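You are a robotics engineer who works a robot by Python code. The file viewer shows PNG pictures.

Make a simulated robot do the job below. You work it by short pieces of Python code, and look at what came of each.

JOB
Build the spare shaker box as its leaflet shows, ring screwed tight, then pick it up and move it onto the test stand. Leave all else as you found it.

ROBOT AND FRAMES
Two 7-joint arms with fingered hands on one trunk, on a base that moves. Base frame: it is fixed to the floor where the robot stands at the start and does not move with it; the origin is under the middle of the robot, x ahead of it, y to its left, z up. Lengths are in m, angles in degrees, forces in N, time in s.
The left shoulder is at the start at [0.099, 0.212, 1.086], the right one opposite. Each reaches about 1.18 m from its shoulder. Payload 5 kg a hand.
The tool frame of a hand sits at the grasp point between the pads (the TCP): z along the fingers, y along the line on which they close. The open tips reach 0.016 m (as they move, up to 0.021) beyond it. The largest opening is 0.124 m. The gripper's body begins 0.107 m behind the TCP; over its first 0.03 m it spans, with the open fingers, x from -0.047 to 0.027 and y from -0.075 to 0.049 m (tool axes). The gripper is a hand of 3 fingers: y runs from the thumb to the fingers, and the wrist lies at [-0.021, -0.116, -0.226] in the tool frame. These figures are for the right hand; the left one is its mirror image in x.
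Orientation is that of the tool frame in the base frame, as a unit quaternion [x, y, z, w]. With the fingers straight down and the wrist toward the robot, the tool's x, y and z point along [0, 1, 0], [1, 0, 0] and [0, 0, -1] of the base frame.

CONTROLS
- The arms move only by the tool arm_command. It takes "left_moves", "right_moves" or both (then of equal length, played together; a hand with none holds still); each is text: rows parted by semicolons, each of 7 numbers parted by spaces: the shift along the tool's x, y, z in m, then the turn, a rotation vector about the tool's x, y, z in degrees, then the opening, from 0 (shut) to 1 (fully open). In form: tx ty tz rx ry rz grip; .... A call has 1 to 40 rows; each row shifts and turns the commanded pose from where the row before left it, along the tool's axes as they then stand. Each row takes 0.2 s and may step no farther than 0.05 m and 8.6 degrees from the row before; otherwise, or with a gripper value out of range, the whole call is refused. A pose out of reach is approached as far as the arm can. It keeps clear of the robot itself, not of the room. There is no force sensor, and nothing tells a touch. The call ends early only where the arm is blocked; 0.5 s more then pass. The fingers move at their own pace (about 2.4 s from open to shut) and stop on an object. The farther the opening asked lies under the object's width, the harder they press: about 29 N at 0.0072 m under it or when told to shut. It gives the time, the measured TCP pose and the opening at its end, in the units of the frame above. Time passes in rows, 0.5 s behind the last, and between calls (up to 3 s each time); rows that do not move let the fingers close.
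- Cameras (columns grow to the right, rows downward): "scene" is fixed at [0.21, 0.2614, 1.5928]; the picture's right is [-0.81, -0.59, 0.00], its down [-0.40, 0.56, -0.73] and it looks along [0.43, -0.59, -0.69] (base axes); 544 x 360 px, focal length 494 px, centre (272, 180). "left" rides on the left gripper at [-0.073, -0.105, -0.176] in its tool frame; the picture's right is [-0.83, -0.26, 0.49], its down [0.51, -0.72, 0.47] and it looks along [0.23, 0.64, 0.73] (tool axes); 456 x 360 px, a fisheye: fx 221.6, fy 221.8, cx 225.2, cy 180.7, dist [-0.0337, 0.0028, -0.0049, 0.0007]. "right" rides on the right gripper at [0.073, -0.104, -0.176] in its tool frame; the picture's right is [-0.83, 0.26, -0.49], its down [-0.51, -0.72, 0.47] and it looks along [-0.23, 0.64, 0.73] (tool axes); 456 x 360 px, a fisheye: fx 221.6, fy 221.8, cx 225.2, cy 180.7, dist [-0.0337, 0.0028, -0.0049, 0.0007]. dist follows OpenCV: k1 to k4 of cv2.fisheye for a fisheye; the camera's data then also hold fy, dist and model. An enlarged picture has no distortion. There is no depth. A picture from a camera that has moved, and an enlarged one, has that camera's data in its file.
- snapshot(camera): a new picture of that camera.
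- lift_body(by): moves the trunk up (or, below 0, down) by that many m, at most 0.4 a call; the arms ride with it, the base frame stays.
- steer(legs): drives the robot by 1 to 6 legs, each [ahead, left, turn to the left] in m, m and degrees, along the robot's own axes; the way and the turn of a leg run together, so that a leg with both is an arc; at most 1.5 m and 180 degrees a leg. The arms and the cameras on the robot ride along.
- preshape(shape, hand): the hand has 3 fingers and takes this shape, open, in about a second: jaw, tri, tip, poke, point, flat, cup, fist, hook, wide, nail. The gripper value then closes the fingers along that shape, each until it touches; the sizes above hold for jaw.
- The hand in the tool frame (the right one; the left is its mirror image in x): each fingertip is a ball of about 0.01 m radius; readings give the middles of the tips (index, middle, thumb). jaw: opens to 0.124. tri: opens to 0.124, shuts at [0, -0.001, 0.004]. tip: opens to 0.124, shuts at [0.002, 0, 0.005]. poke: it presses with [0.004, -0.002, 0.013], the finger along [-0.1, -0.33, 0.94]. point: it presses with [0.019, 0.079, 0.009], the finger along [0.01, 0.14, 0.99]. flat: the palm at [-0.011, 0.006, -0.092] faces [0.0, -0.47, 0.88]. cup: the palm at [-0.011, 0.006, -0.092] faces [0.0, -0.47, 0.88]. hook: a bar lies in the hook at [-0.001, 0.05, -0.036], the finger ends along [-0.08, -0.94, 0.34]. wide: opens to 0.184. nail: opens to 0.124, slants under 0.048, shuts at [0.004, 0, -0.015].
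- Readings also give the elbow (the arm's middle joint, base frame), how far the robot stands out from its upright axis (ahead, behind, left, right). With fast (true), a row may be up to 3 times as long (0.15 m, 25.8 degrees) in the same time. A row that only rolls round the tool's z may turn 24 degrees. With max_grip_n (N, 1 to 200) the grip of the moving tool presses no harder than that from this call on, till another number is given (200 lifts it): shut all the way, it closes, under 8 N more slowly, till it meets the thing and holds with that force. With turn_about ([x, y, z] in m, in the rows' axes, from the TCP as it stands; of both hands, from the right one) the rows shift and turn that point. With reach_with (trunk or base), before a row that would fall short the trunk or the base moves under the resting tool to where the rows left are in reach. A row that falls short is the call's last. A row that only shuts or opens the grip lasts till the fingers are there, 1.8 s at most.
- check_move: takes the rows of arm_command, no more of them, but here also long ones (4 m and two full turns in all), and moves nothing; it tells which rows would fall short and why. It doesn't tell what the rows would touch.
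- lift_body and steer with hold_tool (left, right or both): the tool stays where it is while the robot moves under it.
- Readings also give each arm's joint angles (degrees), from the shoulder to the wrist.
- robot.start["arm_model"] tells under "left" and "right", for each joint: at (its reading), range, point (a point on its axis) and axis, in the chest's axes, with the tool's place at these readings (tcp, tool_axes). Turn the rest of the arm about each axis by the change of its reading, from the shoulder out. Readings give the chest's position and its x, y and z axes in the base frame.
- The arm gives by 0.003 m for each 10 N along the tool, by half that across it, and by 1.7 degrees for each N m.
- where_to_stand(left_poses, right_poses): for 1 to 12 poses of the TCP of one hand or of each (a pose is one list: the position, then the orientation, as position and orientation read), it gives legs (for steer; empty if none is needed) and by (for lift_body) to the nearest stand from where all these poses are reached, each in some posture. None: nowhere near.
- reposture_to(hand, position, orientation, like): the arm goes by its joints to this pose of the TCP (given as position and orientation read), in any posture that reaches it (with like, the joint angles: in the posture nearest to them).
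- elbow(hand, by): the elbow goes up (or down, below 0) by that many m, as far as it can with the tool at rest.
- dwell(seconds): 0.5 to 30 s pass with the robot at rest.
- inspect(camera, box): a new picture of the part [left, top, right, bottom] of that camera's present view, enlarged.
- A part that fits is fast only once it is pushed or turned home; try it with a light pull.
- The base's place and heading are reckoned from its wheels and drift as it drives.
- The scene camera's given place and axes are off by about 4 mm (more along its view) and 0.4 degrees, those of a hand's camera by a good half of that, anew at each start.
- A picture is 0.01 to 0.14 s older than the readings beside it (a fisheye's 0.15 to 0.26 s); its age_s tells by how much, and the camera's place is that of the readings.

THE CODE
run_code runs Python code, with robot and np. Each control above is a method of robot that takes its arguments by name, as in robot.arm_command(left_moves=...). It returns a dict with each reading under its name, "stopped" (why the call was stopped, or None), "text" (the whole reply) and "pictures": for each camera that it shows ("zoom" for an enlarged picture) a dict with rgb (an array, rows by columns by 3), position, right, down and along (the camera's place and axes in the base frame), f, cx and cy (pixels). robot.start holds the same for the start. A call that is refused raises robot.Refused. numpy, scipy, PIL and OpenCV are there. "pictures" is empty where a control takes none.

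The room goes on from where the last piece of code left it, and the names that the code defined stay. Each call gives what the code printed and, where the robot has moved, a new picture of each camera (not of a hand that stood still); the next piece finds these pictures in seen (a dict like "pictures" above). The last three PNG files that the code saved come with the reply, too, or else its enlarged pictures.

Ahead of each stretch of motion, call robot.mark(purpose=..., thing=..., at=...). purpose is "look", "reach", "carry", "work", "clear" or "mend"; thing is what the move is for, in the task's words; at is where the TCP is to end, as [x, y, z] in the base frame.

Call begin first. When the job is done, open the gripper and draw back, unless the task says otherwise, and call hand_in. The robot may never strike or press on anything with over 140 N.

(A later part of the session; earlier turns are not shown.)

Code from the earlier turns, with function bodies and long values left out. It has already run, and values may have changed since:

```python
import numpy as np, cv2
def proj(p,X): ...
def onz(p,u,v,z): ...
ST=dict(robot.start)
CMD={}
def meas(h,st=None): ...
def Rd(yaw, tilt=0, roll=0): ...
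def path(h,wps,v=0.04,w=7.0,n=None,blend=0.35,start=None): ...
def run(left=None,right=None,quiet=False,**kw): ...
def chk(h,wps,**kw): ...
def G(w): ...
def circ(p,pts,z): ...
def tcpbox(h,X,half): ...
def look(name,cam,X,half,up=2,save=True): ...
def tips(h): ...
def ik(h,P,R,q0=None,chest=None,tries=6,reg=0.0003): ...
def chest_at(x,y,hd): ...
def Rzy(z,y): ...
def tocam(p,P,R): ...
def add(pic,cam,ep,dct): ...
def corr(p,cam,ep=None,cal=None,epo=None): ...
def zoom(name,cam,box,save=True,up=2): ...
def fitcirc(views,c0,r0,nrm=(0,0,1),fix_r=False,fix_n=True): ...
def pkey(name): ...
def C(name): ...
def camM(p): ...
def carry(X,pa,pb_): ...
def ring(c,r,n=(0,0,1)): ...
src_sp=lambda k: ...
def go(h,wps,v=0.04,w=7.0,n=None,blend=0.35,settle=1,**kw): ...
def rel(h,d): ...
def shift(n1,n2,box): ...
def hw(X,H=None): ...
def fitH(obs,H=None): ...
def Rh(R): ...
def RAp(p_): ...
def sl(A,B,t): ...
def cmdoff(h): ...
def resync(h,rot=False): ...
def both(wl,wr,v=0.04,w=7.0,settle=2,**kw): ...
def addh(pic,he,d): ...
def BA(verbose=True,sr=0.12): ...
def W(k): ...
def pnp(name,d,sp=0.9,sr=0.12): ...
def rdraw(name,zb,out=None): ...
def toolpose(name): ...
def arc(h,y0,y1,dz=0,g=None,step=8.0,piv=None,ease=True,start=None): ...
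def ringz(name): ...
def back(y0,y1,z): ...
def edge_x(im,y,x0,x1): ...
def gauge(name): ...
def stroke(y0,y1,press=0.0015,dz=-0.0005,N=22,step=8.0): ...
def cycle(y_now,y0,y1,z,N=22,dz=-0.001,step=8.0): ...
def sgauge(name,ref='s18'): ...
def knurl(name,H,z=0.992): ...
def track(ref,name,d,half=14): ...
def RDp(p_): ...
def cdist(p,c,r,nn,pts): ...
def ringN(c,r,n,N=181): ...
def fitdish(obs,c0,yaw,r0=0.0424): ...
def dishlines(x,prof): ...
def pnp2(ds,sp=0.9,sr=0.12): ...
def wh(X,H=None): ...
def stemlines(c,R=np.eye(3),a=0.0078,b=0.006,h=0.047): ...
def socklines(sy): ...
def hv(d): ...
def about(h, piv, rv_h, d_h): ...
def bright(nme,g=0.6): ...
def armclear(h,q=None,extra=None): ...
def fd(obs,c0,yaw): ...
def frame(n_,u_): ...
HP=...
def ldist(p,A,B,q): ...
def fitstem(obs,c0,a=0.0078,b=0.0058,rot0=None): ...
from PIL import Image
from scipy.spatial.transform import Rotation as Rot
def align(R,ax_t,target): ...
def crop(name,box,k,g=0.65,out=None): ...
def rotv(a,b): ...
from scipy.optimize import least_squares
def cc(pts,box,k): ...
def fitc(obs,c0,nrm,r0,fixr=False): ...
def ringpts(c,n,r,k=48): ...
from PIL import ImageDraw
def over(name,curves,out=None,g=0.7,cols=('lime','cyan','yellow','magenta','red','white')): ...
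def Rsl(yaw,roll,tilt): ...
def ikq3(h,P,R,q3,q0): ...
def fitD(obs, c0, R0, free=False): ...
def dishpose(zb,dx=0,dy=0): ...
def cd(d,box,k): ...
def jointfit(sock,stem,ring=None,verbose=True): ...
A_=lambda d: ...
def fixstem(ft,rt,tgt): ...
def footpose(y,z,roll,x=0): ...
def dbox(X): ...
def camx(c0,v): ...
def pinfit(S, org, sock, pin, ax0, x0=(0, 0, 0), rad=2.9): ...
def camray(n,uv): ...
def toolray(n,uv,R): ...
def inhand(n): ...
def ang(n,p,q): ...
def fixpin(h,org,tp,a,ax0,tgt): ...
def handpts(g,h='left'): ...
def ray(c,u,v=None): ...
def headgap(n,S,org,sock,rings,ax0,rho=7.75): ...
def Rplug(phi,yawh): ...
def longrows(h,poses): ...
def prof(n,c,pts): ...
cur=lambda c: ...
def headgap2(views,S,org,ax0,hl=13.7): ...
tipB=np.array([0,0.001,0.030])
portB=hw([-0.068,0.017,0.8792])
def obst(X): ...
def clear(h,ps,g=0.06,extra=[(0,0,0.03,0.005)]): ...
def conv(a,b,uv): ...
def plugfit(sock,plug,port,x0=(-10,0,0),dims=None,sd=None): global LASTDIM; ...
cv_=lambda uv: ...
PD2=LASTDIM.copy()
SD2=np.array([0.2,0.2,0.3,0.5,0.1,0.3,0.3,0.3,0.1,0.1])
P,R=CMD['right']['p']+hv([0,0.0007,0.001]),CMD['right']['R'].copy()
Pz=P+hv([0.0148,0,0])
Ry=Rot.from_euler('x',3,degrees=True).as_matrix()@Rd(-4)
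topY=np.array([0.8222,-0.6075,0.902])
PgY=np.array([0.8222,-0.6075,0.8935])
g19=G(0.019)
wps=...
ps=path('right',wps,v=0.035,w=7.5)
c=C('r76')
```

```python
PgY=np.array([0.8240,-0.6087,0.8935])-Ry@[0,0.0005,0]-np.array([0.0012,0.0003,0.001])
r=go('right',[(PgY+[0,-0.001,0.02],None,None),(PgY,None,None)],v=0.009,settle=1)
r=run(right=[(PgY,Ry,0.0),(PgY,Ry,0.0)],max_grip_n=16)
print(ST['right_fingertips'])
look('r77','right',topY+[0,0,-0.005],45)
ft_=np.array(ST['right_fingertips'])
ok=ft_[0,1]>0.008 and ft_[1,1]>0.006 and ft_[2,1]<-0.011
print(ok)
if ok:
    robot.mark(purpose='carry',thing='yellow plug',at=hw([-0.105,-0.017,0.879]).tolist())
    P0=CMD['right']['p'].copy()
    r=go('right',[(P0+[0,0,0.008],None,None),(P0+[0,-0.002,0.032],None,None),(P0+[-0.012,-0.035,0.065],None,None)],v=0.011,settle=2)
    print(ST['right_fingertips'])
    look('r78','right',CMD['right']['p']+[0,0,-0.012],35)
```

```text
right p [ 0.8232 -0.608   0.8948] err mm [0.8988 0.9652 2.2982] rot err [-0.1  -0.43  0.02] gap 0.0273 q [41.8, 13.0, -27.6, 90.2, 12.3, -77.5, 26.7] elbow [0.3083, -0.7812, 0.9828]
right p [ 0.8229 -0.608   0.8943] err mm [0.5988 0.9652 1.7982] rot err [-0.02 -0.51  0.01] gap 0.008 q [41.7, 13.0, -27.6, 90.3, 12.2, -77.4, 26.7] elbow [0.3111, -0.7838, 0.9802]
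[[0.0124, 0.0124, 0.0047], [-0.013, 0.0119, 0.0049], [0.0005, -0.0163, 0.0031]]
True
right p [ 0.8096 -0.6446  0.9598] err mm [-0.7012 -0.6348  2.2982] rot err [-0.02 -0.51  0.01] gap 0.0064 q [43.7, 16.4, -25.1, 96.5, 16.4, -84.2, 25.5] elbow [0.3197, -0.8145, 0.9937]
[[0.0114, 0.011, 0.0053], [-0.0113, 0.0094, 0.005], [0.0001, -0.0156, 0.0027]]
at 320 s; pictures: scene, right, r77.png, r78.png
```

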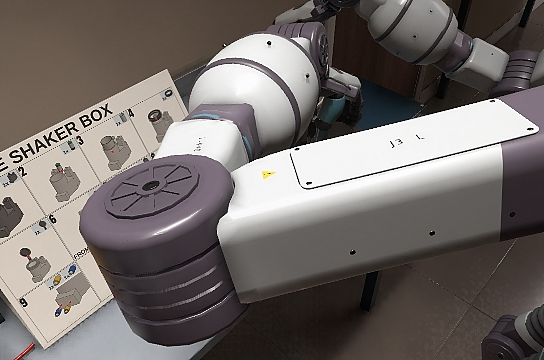

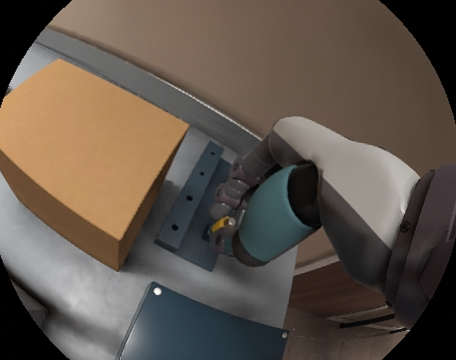

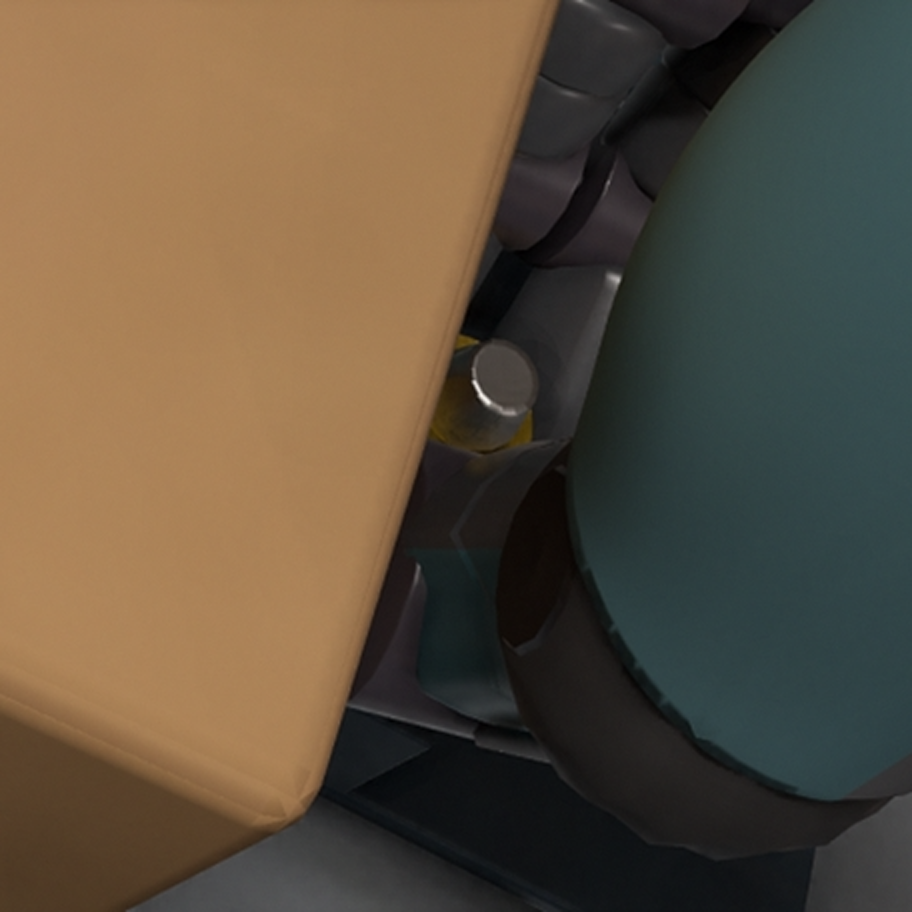

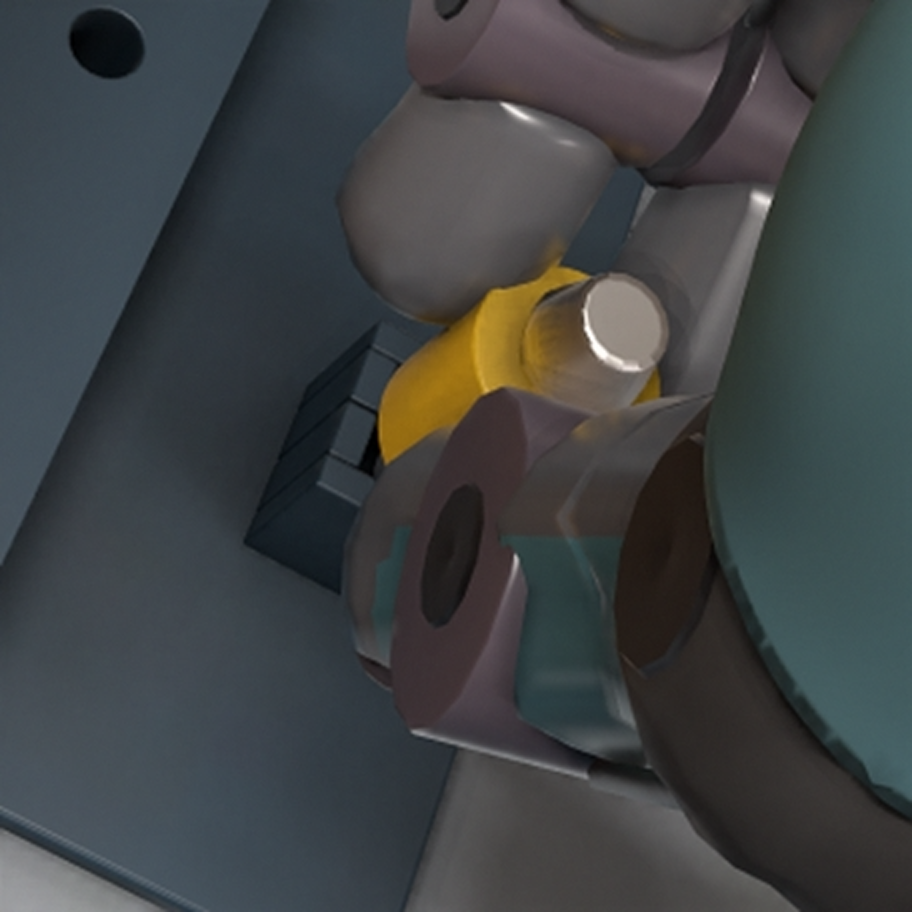

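```python
o=fitH([(C('l97'),{'blk top+':(384,669),'blk top-':(113,117),'blk bot':(457,762)})]); print(o); HP[:]=o[0]
RiY=Rplug(0,HP[2]); portY=hw([-0.068,-0.017,0.8792])
PhY=portY+hv([-0.010,0,0.002])-RiY@tipB
Rc=CMD['right']['R'].copy()
wps=[(np.array([0.70,-0.675,0.995]),sl(Rc,RiY,0.5),None),(np.array([0.55,-0.615,0.985]),sl(Rc,RiY,0.97),None),(np.array([0.45,-0.535,0.935]),RiY,None),(PhY+hv([-0.014,-0.025,0.006]),RiY,None),(PhY+hv([-0.008,0,0.001]),RiY,None),(PhY,RiY,None)]
ps=path('right',wps,v=0.035,w=7.5); cl=clear('right',ps); print(len(ps),cl)
t_=chk('right',wps,v=0.035,w=7.5)['text']
if t_.startswith('every row') and min(v[0] for v in cl.values())>0.015:
    r=go('right',wps,v=0.035,w=7.5,settle=3)
    print(ST['right_fingertips'])
    look('l98','left',portY+hv([-0.012,0.014,0]),30,save=False); look('r79','right',portY+hv([-0.012,0.006,-0.003]),44,save=False)
    crop('l98',(0,0,912,912),1,0.7); crop('r79',(0,0,912,912),1,0.5)
```

```text
(array([ 0.5584, -0.4237, -2.8193]), array([ 2.1,  3.2,  0. ,  0.1, -2.4, -3.6]))
32 {'stand': (np.float64(0.037), 23), 'table': (np.float64(0.026), 31), 'box': (np.float64(0.051), 0), 'tube': (np.float64(0.022), 31), 'lfing': (np.float64(0.043), 25), 'pin': (np.float64(0.072), 0)}
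right hand would fall short: row 22, 23, 24, 27, 28, 29, 30, 31, 32 (row 22: the arm would meet the robot's body; short by 0.008 m and 4.0 degrees; another posture of the arm reaches the last pose; with reach_with the robot looks for a place from which the rows are in reach)
right fingertips at the last pose, as now bent (base frame): [[0.455, -0.448, 0.87], [0.457, -0.424, 0.871], [0.454, -0.436, 0.897]]
at 320 s; pictures: scene
```

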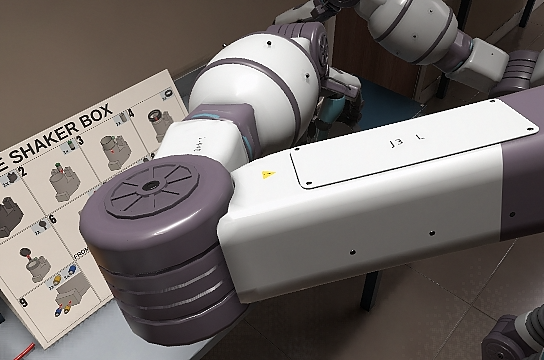

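```python
def tryway(wps):
    ps=path('right',wps,v=0.035,w=7.5)
    out=[];P0,R0=CMD['right']['p'],CMD['right']['R']
    t=robot.check_move(right_moves=longrows('right',[(p_[0],p_[1]) for p_ in ps]))['text'].split('right fingertips')[0]
    return len(ps),t[:150].strip(),min(v[0] for v in clear('right',ps).values())
for phi in [0,6,12]:
  for mid,z2 in [(0,0.985),(25,0.98),(45,0.975)]:
    RiY=Rplug(phi,HP[2]); PhY=portY+hv([-0.010,0,0.002])-RiY@tipB
    Rm=Rplug(max(phi,mid),HP[2]+mid*0.3)
    wps=[(np.array([0.70,-0.675,0.99]),sl(Rc,Rm,0.55),None),(np.array([0.55,-0.615,z2]),Rm,None),(np.array([0.455,-0.535,0.93]),sl(Rm,RiY,0.5),None),(PhY+hv([-0.012,-0.025,0.005]),RiY,None),(PhY+hv([-0.006,0,0.001]),RiY,None),(PhY,RiY,None)]
    print(phi,mid,tryway(wps))
```

```text
0 0 (33, "right hand would fall short: row 23, 24, 25, 30, 31, 32, 33 (row 23: the arm would meet the robot's body; short by 0.016 m and 7.0 degrees; another po", np.float64(0.022))
0 25 (32, 'every row is in reach', np.float64(0.022))
0 45 (31, 'every row is in reach', np.float64(0.022))
6 0 (33, 'every row is in reach', np.float64(0.016))
6 25 (32, 'every row is in reach', np.float64(0.022))
6 45 (31, 'every row is in reach', np.float64(0.022))
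12 0 (32, 'every row is in reach', np.float64(0.018))
12 25 (32, 'every row is in reach', np.float64(0.022))
12 45 (30, 'every row is in reach', np.float64(0.022))
at 320 s; pictures: scene
```

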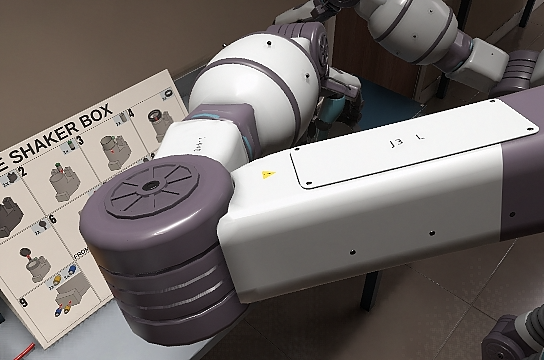

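```python
phi,mid,z2=4,30,0.98
RiY=Rplug(phi,HP[2]); PhY=portY+hv([-0.010,0,0.002])-RiY@tipB
Rm=Rplug(max(phi,mid),HP[2]+mid*0.3)
wps=[(np.array([0.70,-0.675,0.99]),sl(Rc,Rm,0.55),None),(np.array([0.55,-0.615,z2]),Rm,None),(np.array([0.455,-0.535,0.93]),sl(Rm,RiY,0.5),None),(PhY+hv([-0.012,-0.025,0.005]),RiY,None),(PhY+hv([-0.006,0,0.001]),RiY,None),(PhY,RiY,None)]
tw=tryway(wps); print(tw)
if tw[1].startswith('every'):
    r=go('right',wps,v=0.035,w=7.5,settle=3)
    print(ST['right_fingertips'],r['stopped'])
    look('l98','left',portY+hv([-0.012,0.014,0]),30,save=False); look('r79','right',portY+hv([-0.012,0.006,-0.003]),44,save=False)
    crop('l98',(0,0,912,912),1,0.7); crop('r79',(0,0,912,912),1,0.5)
```

```text
(31, 'every row is in reach', np.float64(0.022))
right p [ 0.4494 -0.4361  0.8801] err mm [-0.287  -0.6877 -2.0976] rot err [ 0.12 -0.47 -0.18] gap 0.0056 q [33.8, 25.2, -91.7, 126.4, -30.9, -95.4, -93.1] elbow [0.2071, -0.8488, 0.9516]
[[0.0123, 0.0112, 0.0048], [-0.0129, 0.0101, 0.0037], [0.0002, -0.0146, 0.0029]] None
at 327 s; pictures: scene, right, c_l98.png, c_r79.png
```

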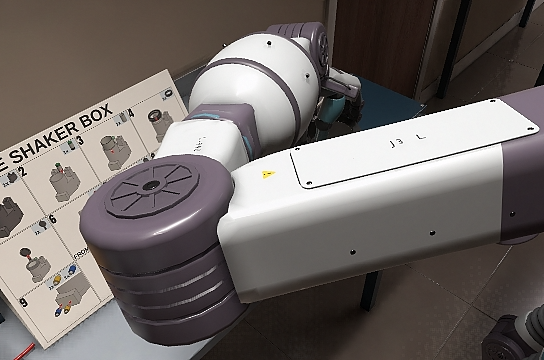

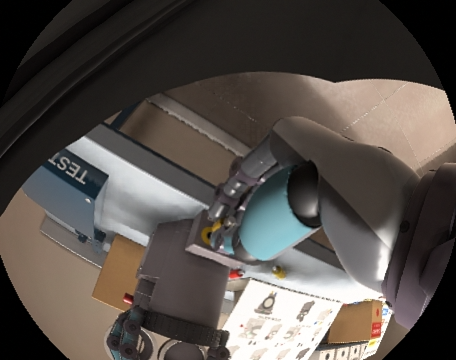

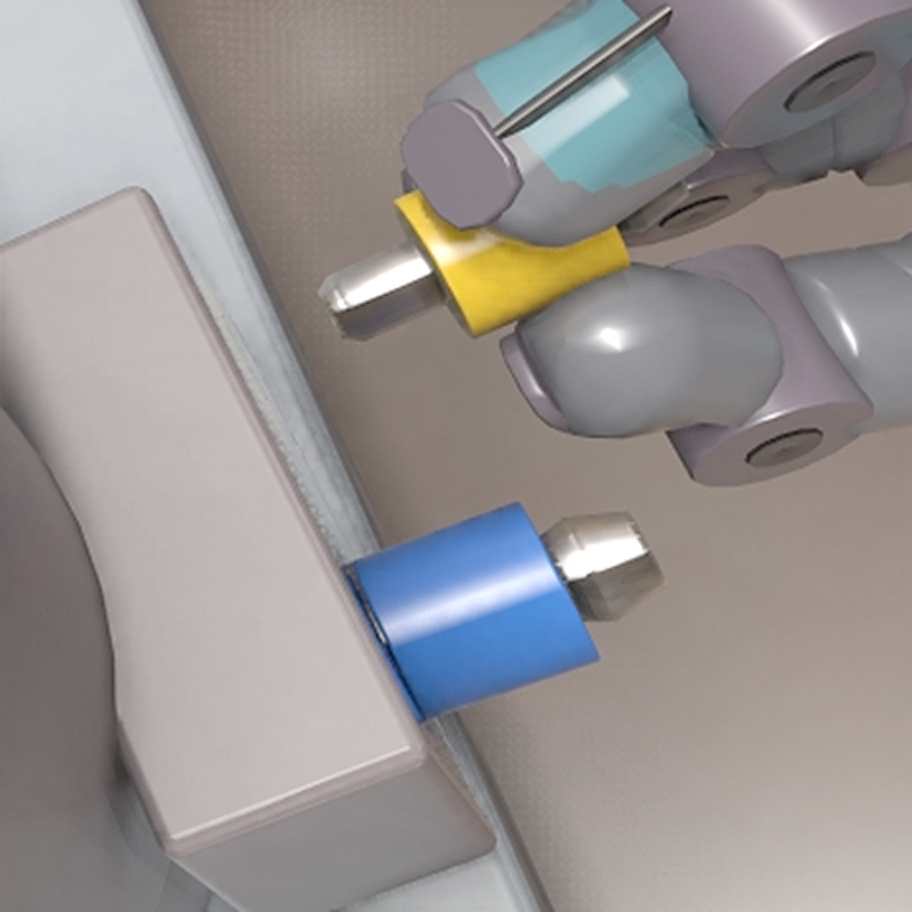

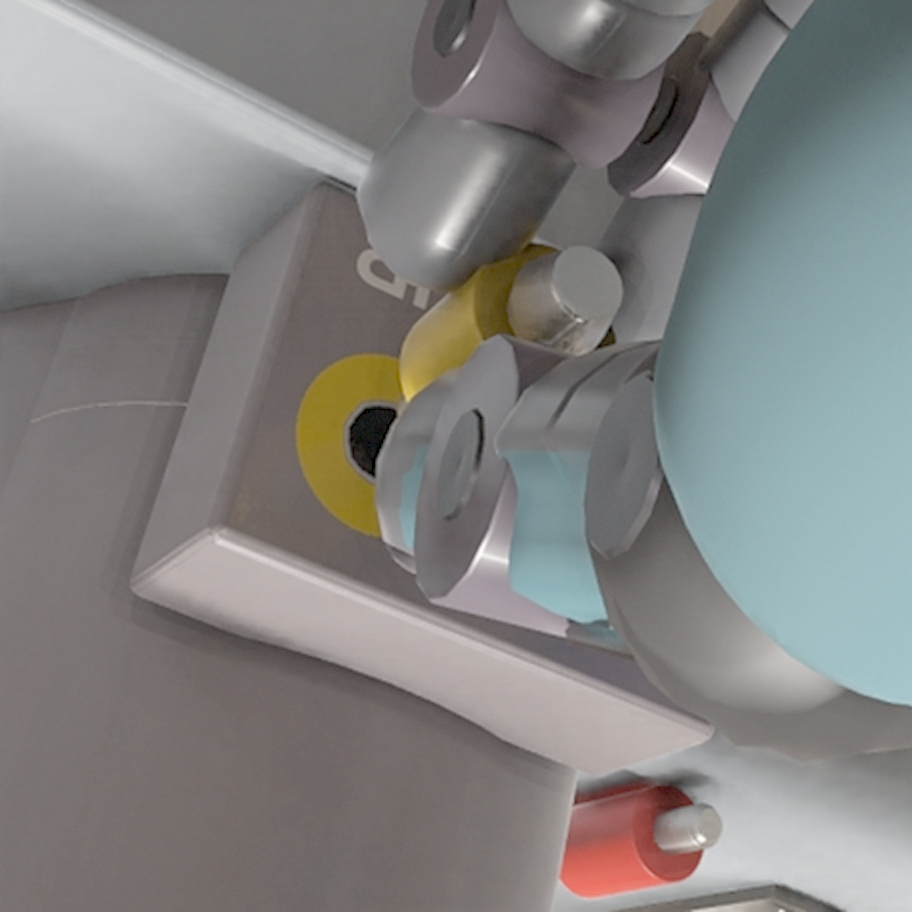

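```python
import inspect as _i
sock={'l98':{'top+':(421,757),'top-':(142,188),'back+':(171,850),'bot+':(497,845)},
      'r79':{'top-':(217,534),'bot-':(323,183),'back-':(133,586),'top+':(713,733),'yel':(381,443)}}
plug={'l98':{('sil','s'):[(336,270),(412,243),(360,339),(447,303)],('c','tip'):(327,312),('c','front'):(434,269),('sil','b'):[(398,199),(420,192),(478,337),(520,320)],('ring','rear'):[(622,232),(630,264)]},
      'r79':{('c','nip'):(586,284),('ring','rear'):[(475,292),(482,335),(535,244),(615,340)],('ring','front'):[(400,365),(408,332),(407,400)],('sil','b'):[(425,313),(470,283)]}}
tp,a=plugfit(sock,plug,-1,(-10,0,0),dims=PD2,sd=SD2)
import os
print([f for f in os.listdir('.') if f.startswith(('l98','r79'))])
```

```text
tip [-10.71  -0.51   0.89] ang [1.38 4.35] sd [0.2  0.16 0.29 0.34 0.66] dims [ 32.9   16.99 -28.6   26.29  17.01  12.31  17.76   8.39   3.75   8.21] rms 0.127 max 0.46
cams [-2.17  0.3  -3.71  0.01 -0.25  0.39  0.95 -0.93 -2.48  0.44 -0.43  0.09]
[]
at 327 s; pictures: none, as the robot has not moved
```

```python
Pn,Rn=fixpin('right',[-0.068,-0.017,0.8792],tp,a,[1,0,0],[-2.5,0,0])
print(Pn-CMD['right']['p'])
print(tryway([(Pn,Rn,0.0)]))
robot.mark(purpose='carry',thing='yellow plug to the AIR port',at=[float(v) for v in Pn])
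r=go('right',[(Pn,Rn,0.0)],v=0.003,w=2,settle=3,max_grip_n=16)
look('l99','left',portY+hv([-0.008,0,0]),45); look('r80','right',portY+hv([-0.008,0,0]),45)
```

```text
[0.0085 0.0008 0.0013]
(1, 'every row is in reach', np.float64(0.014))
right p [ 0.4587 -0.4359  0.8815] err mm [ 0.4909 -1.2804 -2.0221] rot err [-0.18 -0.69 -0.08] gap 0.0052 q [34.1, 24.1, -88.8, 126.8, -25.3, -97.2, -94.7] elbow [0.2087, -0.8441, 0.9502]
at 329 s; pictures: scene, right, l99.png, r80.png
```

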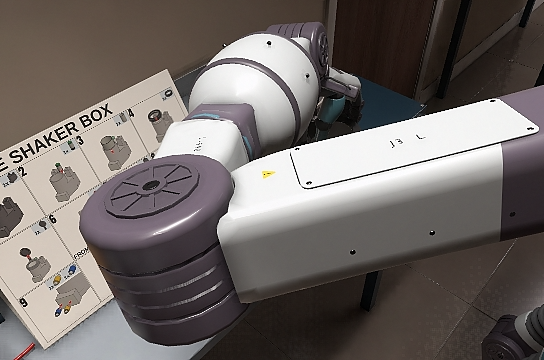

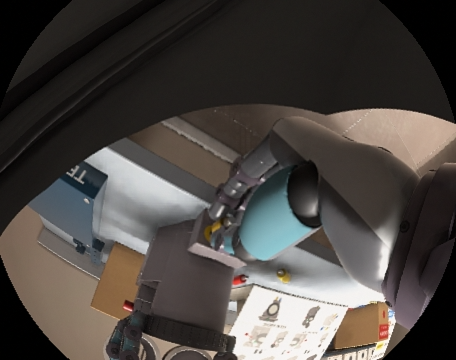

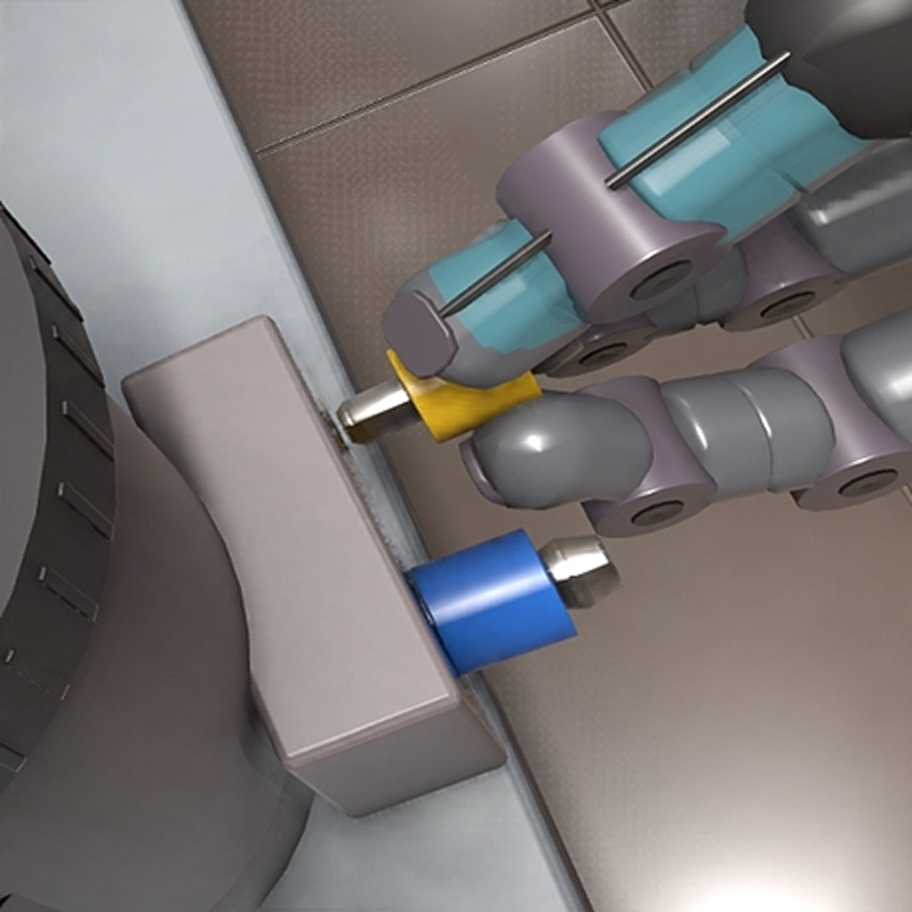

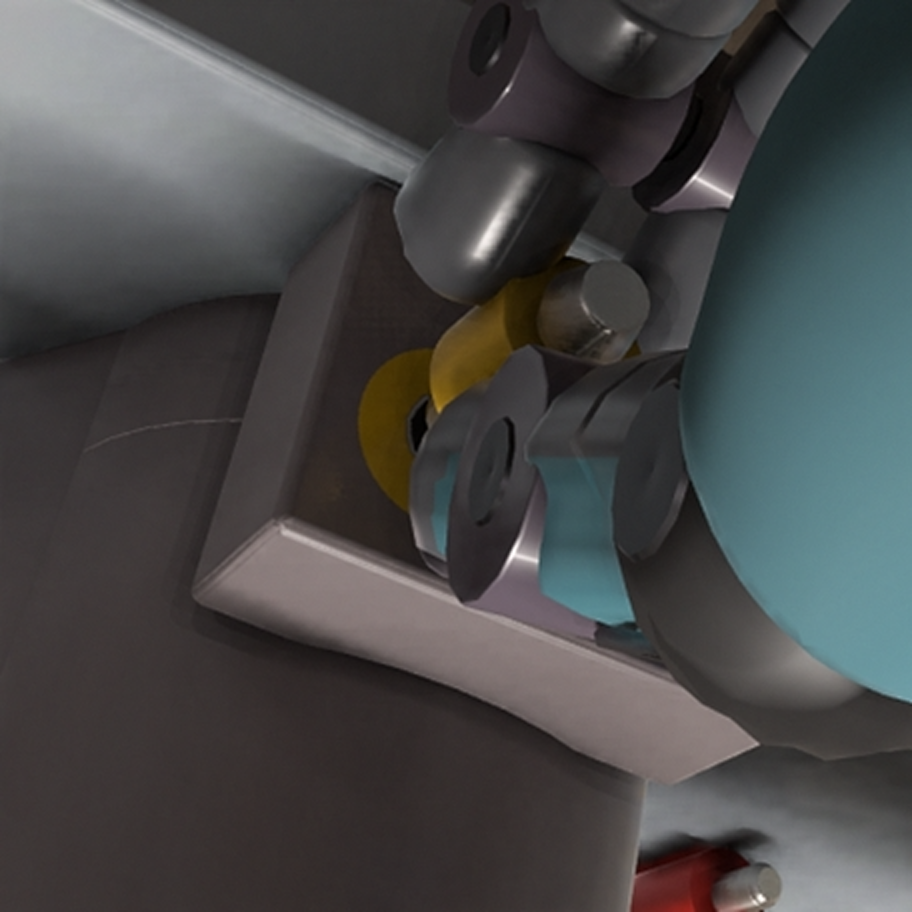

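```python
crop('l99',(290,320,560,500),4,0.7); crop('r80',(330,230,680,530),3,0.55)
print(tips('right')); print([np.round(wh(t),4) for t in tips('right')])
```

```text
[array([ 0.462 , -0.4476,  0.8696]), array([ 0.4646, -0.423 ,  0.8719]), array([ 0.4624, -0.4374,  0.8958])]
[array([-0.0951, -0.0287,  0.8696]), array([-0.0937, -0.0039,  0.8719]), array([-0.0952, -0.0184,  0.8958])]
at 329 s; pictures: c_l99.png, c_r80.png
```

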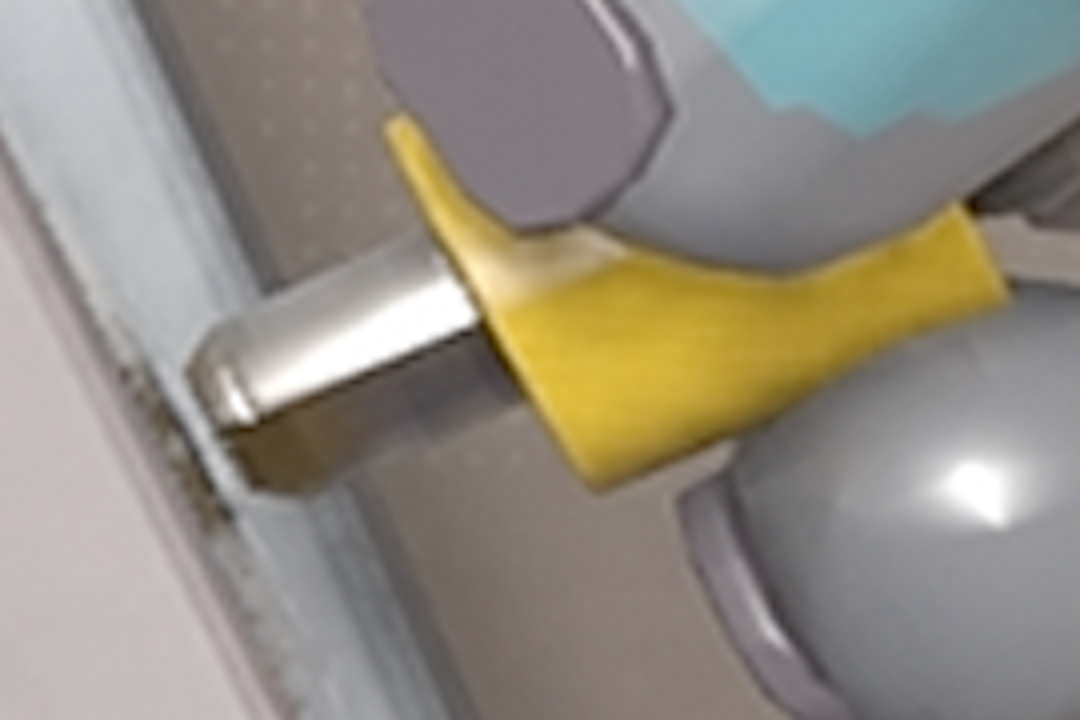

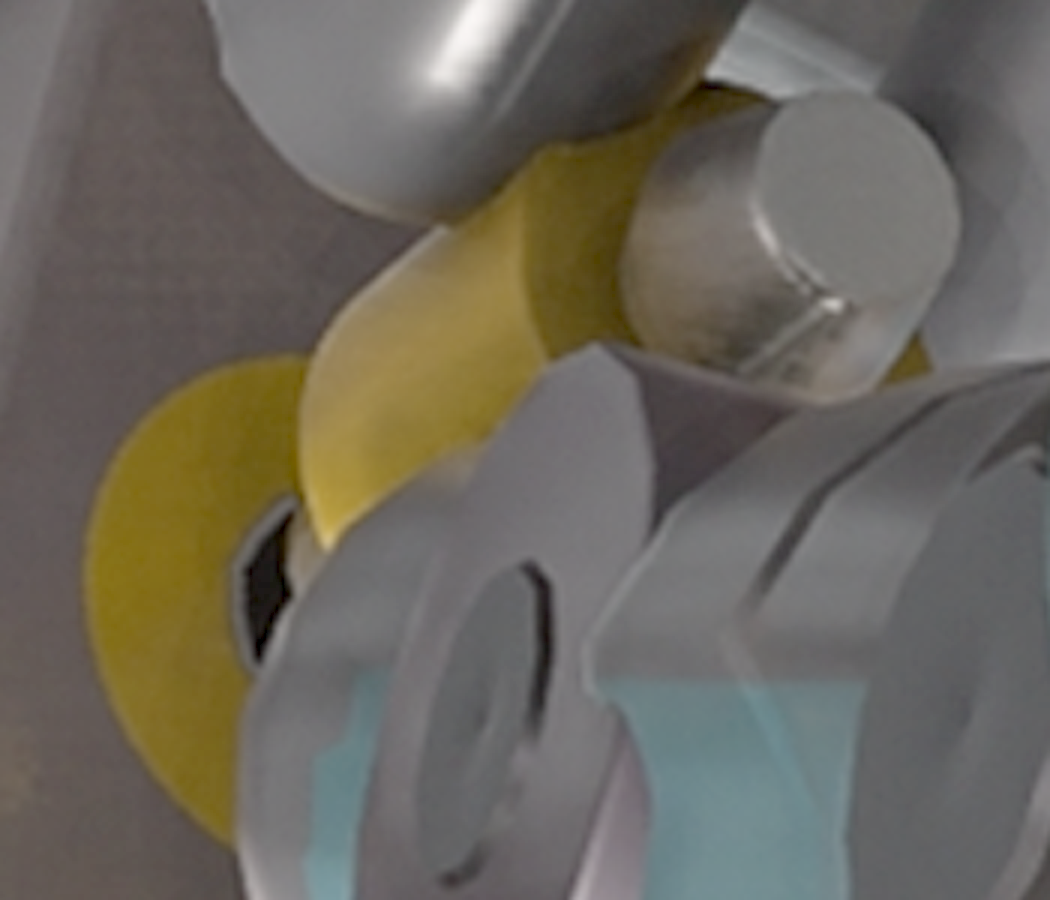

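```python
cl=lambda u,v:(290+u/4,320+v/4); cr=lambda u,v:(330+u/3,230+v/3)
# yellow label centre in r80 from its outline
c=C('r80'); pts=[cr(85,580),cr(110,455),cr(180,385),cr(290,354),cr(100,680),cr(160,780),cr(230,840)]
n=hv([1,0,0]); 
def onp(c,uv):
    d=ray(c,uv); t=((portY-c['position'])@n)/(d@n); return c['position']+d*t
Q=np.array([wh(onp(c,p))[1:] for p in pts]); Qh=np.array([wh(onp(c,p))[1:] for p in [cr(232,570),cr(250,525),cr(290,495),cr(240,640)]])
s=least_squares(lambda x:np.r_[np.linalg.norm(Q-x[:2],axis=1)-x[2],np.linalg.norm(Qh-x[:2],axis=1)-x[3]]*1000,[-0.017,0.879,0.01,0.004]); print(s.x,s.fun)
yc=proj(c,hw([-0.068,s.x[0],s.x[1]])); print(yc)
sock={'l99':{'top+':(459,699),'top-':(271,315),'back+':(286,765),'bot+':(506,763),'back-':(122,381),'bb+':(357,817)},
      'r80':{'top-':(283,522),'bot-':(378,180),'back-':(193,597),'top+':(757,745),'yel':tuple(yc)}}
plug={'l99':{('sil','s'):[cl(230,318),cl(420,233),cl(300,495),cl(520,405)],('c','tip'):cl(215,430),('c','front'):cl(494,306),('sil','b'):[cl(600,492),cl(725,440),cl(395,117)],('ring','rear'):[cl(960,207),cl(1008,295)]},
      'r80':{('c','nip'):cr(860,198),('ring','rear'):[cr(520,230),cr(545,355),cr(710,82),cr(930,365)],('ring','front'):[cr(300,440),cr(325,335),cr(325,545)],('sil','b'):[cr(360,292),cr(440,230)],('ring','tipc'):[cr(287,560)]}}
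tp,a=plugfit(sock,plug,-1,(-2,0,0),dims=PD2,sd=SD2)
```

```text
[-0.0167  0.8786  0.0108  0.0047] [-0.0534  0.093  -0.09   -0.1462  0.1361  0.0707 -0.0102 -0.0898  0.0555  0.2014 -0.1672]
[442.3673 433.971 ]
tip [-1.55 -0.8  -1.65] ang [-0.98 -4.25] sd [0.17 0.13 0.21 0.26 0.34] dims [ 32.4   17.73 -29.25  26.23  16.92  11.98  17.46   9.08   3.75   8.21] rms 0.201 max 0.63
cams [-1.87 -2.34 -6.22  0.28 -0.23  0.41  4.23 -2.08  8.35 -1.52  1.65  1.36]
at 329 s; pictures: none, as the robot has not moved
```

```python
for n in ('l98','l99','r79','r80'):
    c=C(n); print(n,np.round(c['position'],4),c['f'],c['cx'],c['cy'],c['rgb'].shape,[k for k in c.keys()])
toW=lambda v: hw(np.array([-0.068,0,0.8792])+np.array(v)/1000)
w,t,b,dp,py=PD2[:5]
S={'top+':(0.5,w,t),'top-':(0.5,-w,t),'bot+':(0.5,w,b),'bot-':(0.5,-w,b),'back+':(dp,w,t),'back-':(dp,-w,t),'bb+':(dp,w,b),'bb-':(dp,-w,b),'blue':(0,py,0),'yel':(0,-py,0)}
sock0={'l98':{'top+':(421,757),'top-':(142,188),'back+':(171,850),'bot+':(497,845)},
      'r79':{'top-':(217,534),'bot-':(323,183),'back-':(133,586),'top+':(713,733),'yel':(381,443)}}
for sk in (sock0,sock):
  for n in sk:
    print(n,{k:tuple(np.round(np.array(uv)-proj(C(n),toW(S[k])),1)) for k,uv in sk[n].items()})
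```

```text
l98 [ 0.482  -0.322   1.1696] 2507.4 -708.7 -125.1 (912, 912, 3) ['position', 'right', 'down', 'along', 'f', 'cx', 'cy', 'age_s', 'rgb', 'hands']
l99 [ 0.482  -0.322   1.1696] 1697.2 -308.1 104.1 (912, 912, 3) ['position', 'right', 'down', 'along', 'f', 'cx', 'cy', 'age_s', 'rgb', 'hands']
r79 [ 0.269  -0.5066  0.9785] 2070.6 521.7 -86.9 (912, 912, 3) ['position', 'right', 'down', 'along', 'f', 'cx', 'cy', 'age_s', 'rgb', 'hands']
r80 [ 0.2843 -0.5024  0.992 ] 2020.2 550.9 -66.3 (912, 912, 3) ['position', 'right', 'down', 'along', 'f', 'cx', 'cy', 'age_s', 'rgb', 'hands']
l98 {'top+': (np.float64(-15.7), np.float64(-8.8)), 'top-': (np.float64(-10.1), np.float64(-15.0)), 'back+': (np.float64(-18.3), np.float64(-8.8)), 'bot+': (np.float64(-8.3), np.float64(-8.9))}
r79 {'top-': (np.float64(2.9), np.float64(0.5)), 'bot-': (np.float64(0.9), np.float64(-3.0)), 'back-': (np.float64(-1.0), np.float64(-0.8)), 'top+': (np.float64(7.8), np.float64(-2.4)), 'yel': (np.float64(2.8), np.float64(-2.5))}
l99 {'top+': (np.float64(-7.9), np.float64(-7.9)), 'top-': (np.float64(-3.2), np.float64(-11.0)), 'back+': (np.float64(-13.4), np.float64(-4.9)), 'bot+': (np.float64(-7.3), np.float64(-3.5)), 'back-': (np.float64(-13.1), np.float64(-8.3)), 'bb+': (np.float64(-7.3), np.float64(-3.6))}
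r80 {'top-': (np.float64(5.4), np.float64(-0.5)), 'bot-': (np.float64(4.1), np.float64(-5.2)), 'back-': (np.float64(-1.1), np.float64(3.7)), 'top+': (np.float64(-20.4), np.float64(17.8)), 'yel': (np.float64(3.5), np.float64(-3.4))}
at 329 s; pictures: none, as the robot has not moved
```

```python
del sock['r80']['top+']
tp,a=plugfit(sock,plug,-1,(-2,0,0),dims=PD2,sd=SD2)
p2={k:dict(v) for k,v in plug.items()}; del p2['r80'][('ring','tipc')]; del p2['l99'][('ring','rear')]
tp2,a2=plugfit(sock,p2,-1,(-2,0,0),dims=PD2,sd=SD2)
```

```text
tip [-1.49 -0.51 -1.12] ang [-1.36 -3.91] sd [0.17 0.13 0.22 0.24 0.37] dims [ 32.74  17.05 -29.02  26.51  17.05  12.08  17.56   8.98   3.77   8.19] rms 0.121 max 0.36
cams [-1.86  0.03 -5.23 -0.05 -0.24  0.38  4.25  2.18  3.24 -0.1   1.11 -0.47]
tip [-1.47 -0.35 -0.55] ang [-0.13 -1.78] sd [0.18 0.15 0.26 0.39 0.65] dims [ 32.7   17.15 -28.93  26.53  17.01  12.19  17.64   8.85   3.79   8.25] rms 0.099 max 0.33
cams [-0.59  0.23 -5.19 -0.1  -0.01  0.28  2.92 -1.36  0.82  0.17  0.4   0.34]
at 329 s; pictures: none, as the robot has not moved
```

```python
src=_i.getsource(plugfit).replace('def plugfit','def plugfit2').replace("return x[:3],a/np.linalg.norm(a)","return x[:3],a/np.linalg.norm(a),{n:camx(cams0[n],x[15+6*i:21+6*i]) for i,n in enumerate(names)},LASTDIM,s.fun")
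exec(src)
def ovp(name,cam,tp,a,D,box,k,out,port=-1):
    w,t,b,dp,py,Ls,Lb,Ln,rs,rb=D
    O=toW(tp+np.array([0,port*py,0])); Aw=hv(a); e1=np.cross(Aw,[0,0,1]); e1/=np.linalg.norm(e1); e2=np.cross(Aw,e1)
    im=Image.fromarray(C(name)['rgb']).crop(box); im=im.resize((im.width*k,im.height*k),Image.BICUBIC)
    im=Image.fromarray((255*(np.array(im)/255.)**0.6).astype('uint8')); d=ImageDraw.Draw(im)
    th=np.linspace(0,2*np.pi,49)
    def dr(cc,r,col,E=(e1,e2)): d.line([tuple((proj(cam,cc+r/1000*(np.cos(u)*E[0]+np.sin(u)*E[1]))-np.array(box[:2]))*k) for u in th],fill=col)
    for L,r,col in ((0,rs-1,'red'),(1.5,rs,'red'),(Ls,rb,'lime'),(Ls+Lb,rb,'lime'),(Ls+Lb+Ln,3.3,'cyan')): dr(O-Aw*L/1000,r,col)
    for r in (4.4,10.8): dr(toW([0,port*py,0]),r,'magenta',(hv([0,1,0]),np.array([0,0,1.])))
    im.save(out)
tpa,aa,ca,Da,fa=plugfit2(sock,plug,-1,(-2,0,0),dims=PD2,sd=SD2)
tpb,ab,cb,Db,fb=plugfit2(sock,p2,-1,(-2,0,0),dims=PD2,sd=SD2)
ovp('r80',ca['r80'],tpa,aa,Da,(330,230,680,530),3,'/tmp/a.png'); ovp('r80',cb['r80'],tpb,ab,Db,(330,230,680,530),3,'/tmp/b.png'); ovp('l99',cb['l99'],tpb,ab,Db,(290,320,560,500),4,'/tmp/c.png')
```

```text
tip [-1.49 -0.51 -1.12] ang [-1.36 -3.91] sd [0.17 0.13 0.22 0.24 0.37] dims [ 32.74  17.05 -29.02  26.51  17.05  12.08  17.56   8.98   3.77   8.19] rms 0.121 max 0.36
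cams [-1.86  0.03 -5.23 -0.05 -0.24  0.38  4.25  2.18  3.24 -0.1   1.11 -0.47]
tip [-1.47 -0.35 -0.55] ang [-0.13 -1.78] sd [0.18 0.15 0.26 0.39 0.65] dims [ 32.7   17.15 -28.93  26.53  17.01  12.19  17.64   8.85   3.79   8.25] rms 0.099 max 0.33
cams [-0.59  0.23 -5.19 -0.1  -0.01  0.28  2.92 -1.36  0.82  0.17  0.4   0.34]
at 329 s; pictures: a.png, b.png, c.png
```

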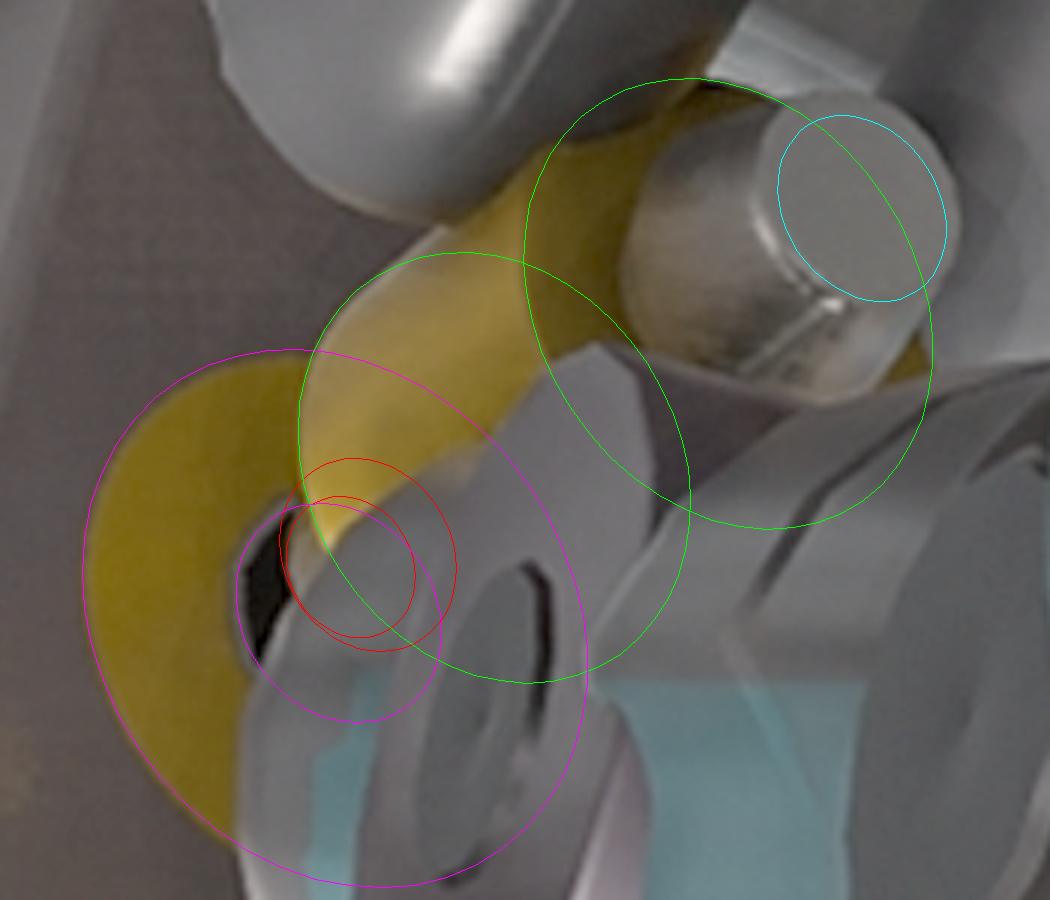

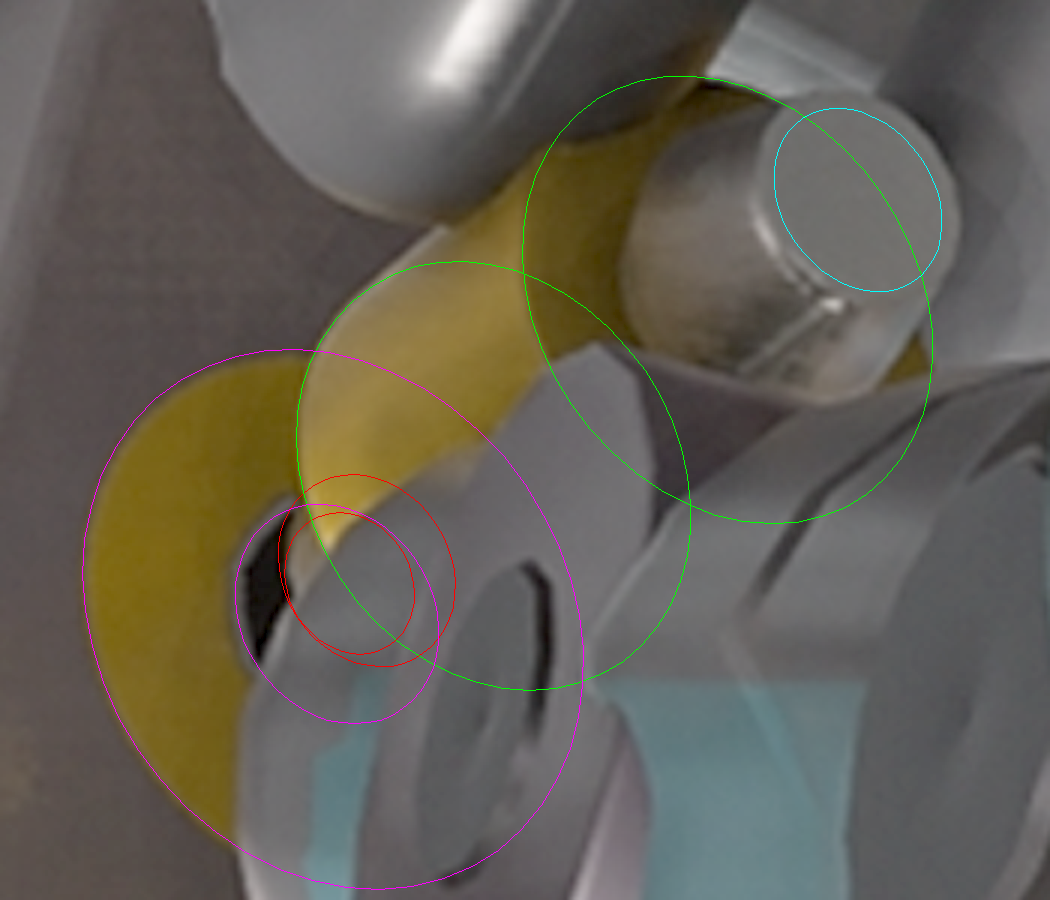

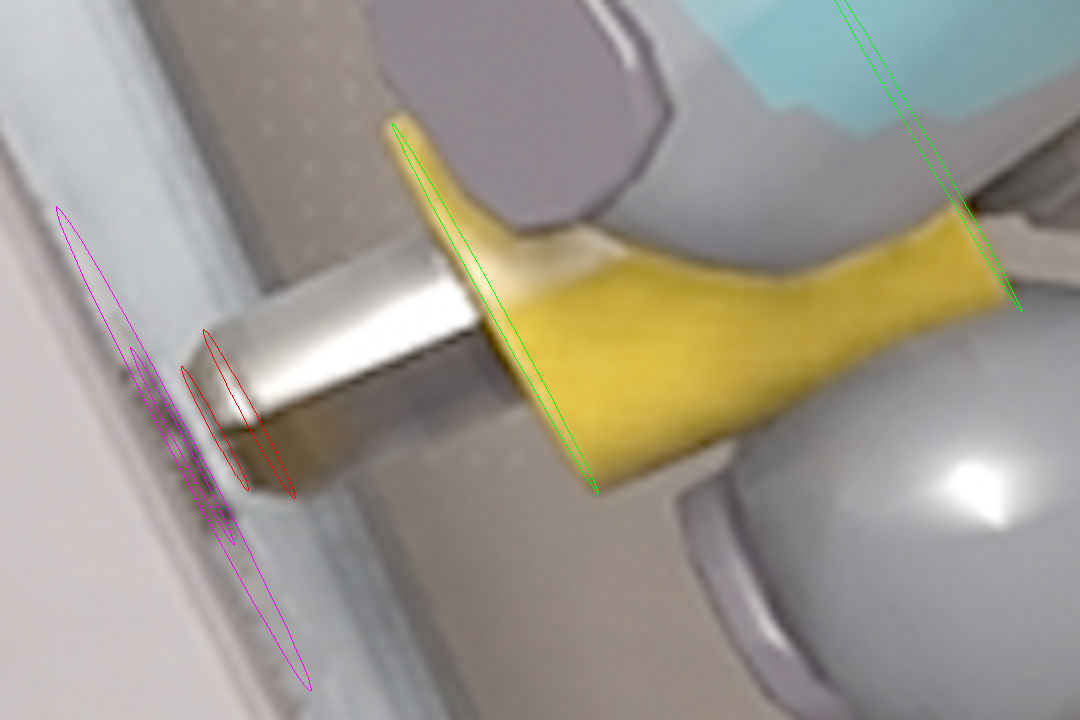

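```python
tp=np.array([-1.5,-0.4,-0.7]); a=np.array([1,np.radians(-0.4),np.radians(-2.2)]); a/=np.linalg.norm(a)
Pn,Rn=fixpin('right',[-0.068,-0.017,0.8792],tp,a,[1,0,0],[-1.5,0,0])
print(Pn-CMD['right']['p'])
PY,RY=Pn.copy(),Rn.copy(); ex=hv([1,0,0])
m0=meas('right'); print(m0)
robot.mark(purpose='work',thing='push the yellow plug into the AIR port',at=[float(v) for v in PY+ex*0.008])
ps=path('right',[(PY,RY,0.0)],0.003,1.2,None,0.35)+[(PY+ex*d,RY,0.0) for d in (0.001,0.002,0.0035,0.005,0.0065,0.008,0.008,0.008)]
r=run(right=ps,max_grip_n=16)
print(wh(meas('right')[0])-wh(m0[0]))
look('l100','left',portY+hv([-0.008,0,0]),45); look('r81','right',portY+hv([-0.008,0,0]),45)
```

```text
[-0.0002  0.0002 -0.0005]
(array([ 0.4587, -0.4359,  0.8815]), array([[-0.0789, -0.0582,  0.9952],
       [-0.9947,  0.0712, -0.0747],
       [-0.0665, -0.9958, -0.0635]]))
right p [ 0.467  -0.4364  0.8812] err mm [ 0.9716 -1.5853 -1.8661] rot err [ 0.11 -0.35  0.13] gap 0.0074 q [34.5, 24.4, -89.2, 126.0, -26.7, -95.6, -94.2] elbow [0.2137, -0.8491, 0.9555]
[ 0.0083 -0.0001 -0.0003]
at 331 s; pictures: scene, right, l100.png, r81.png
```

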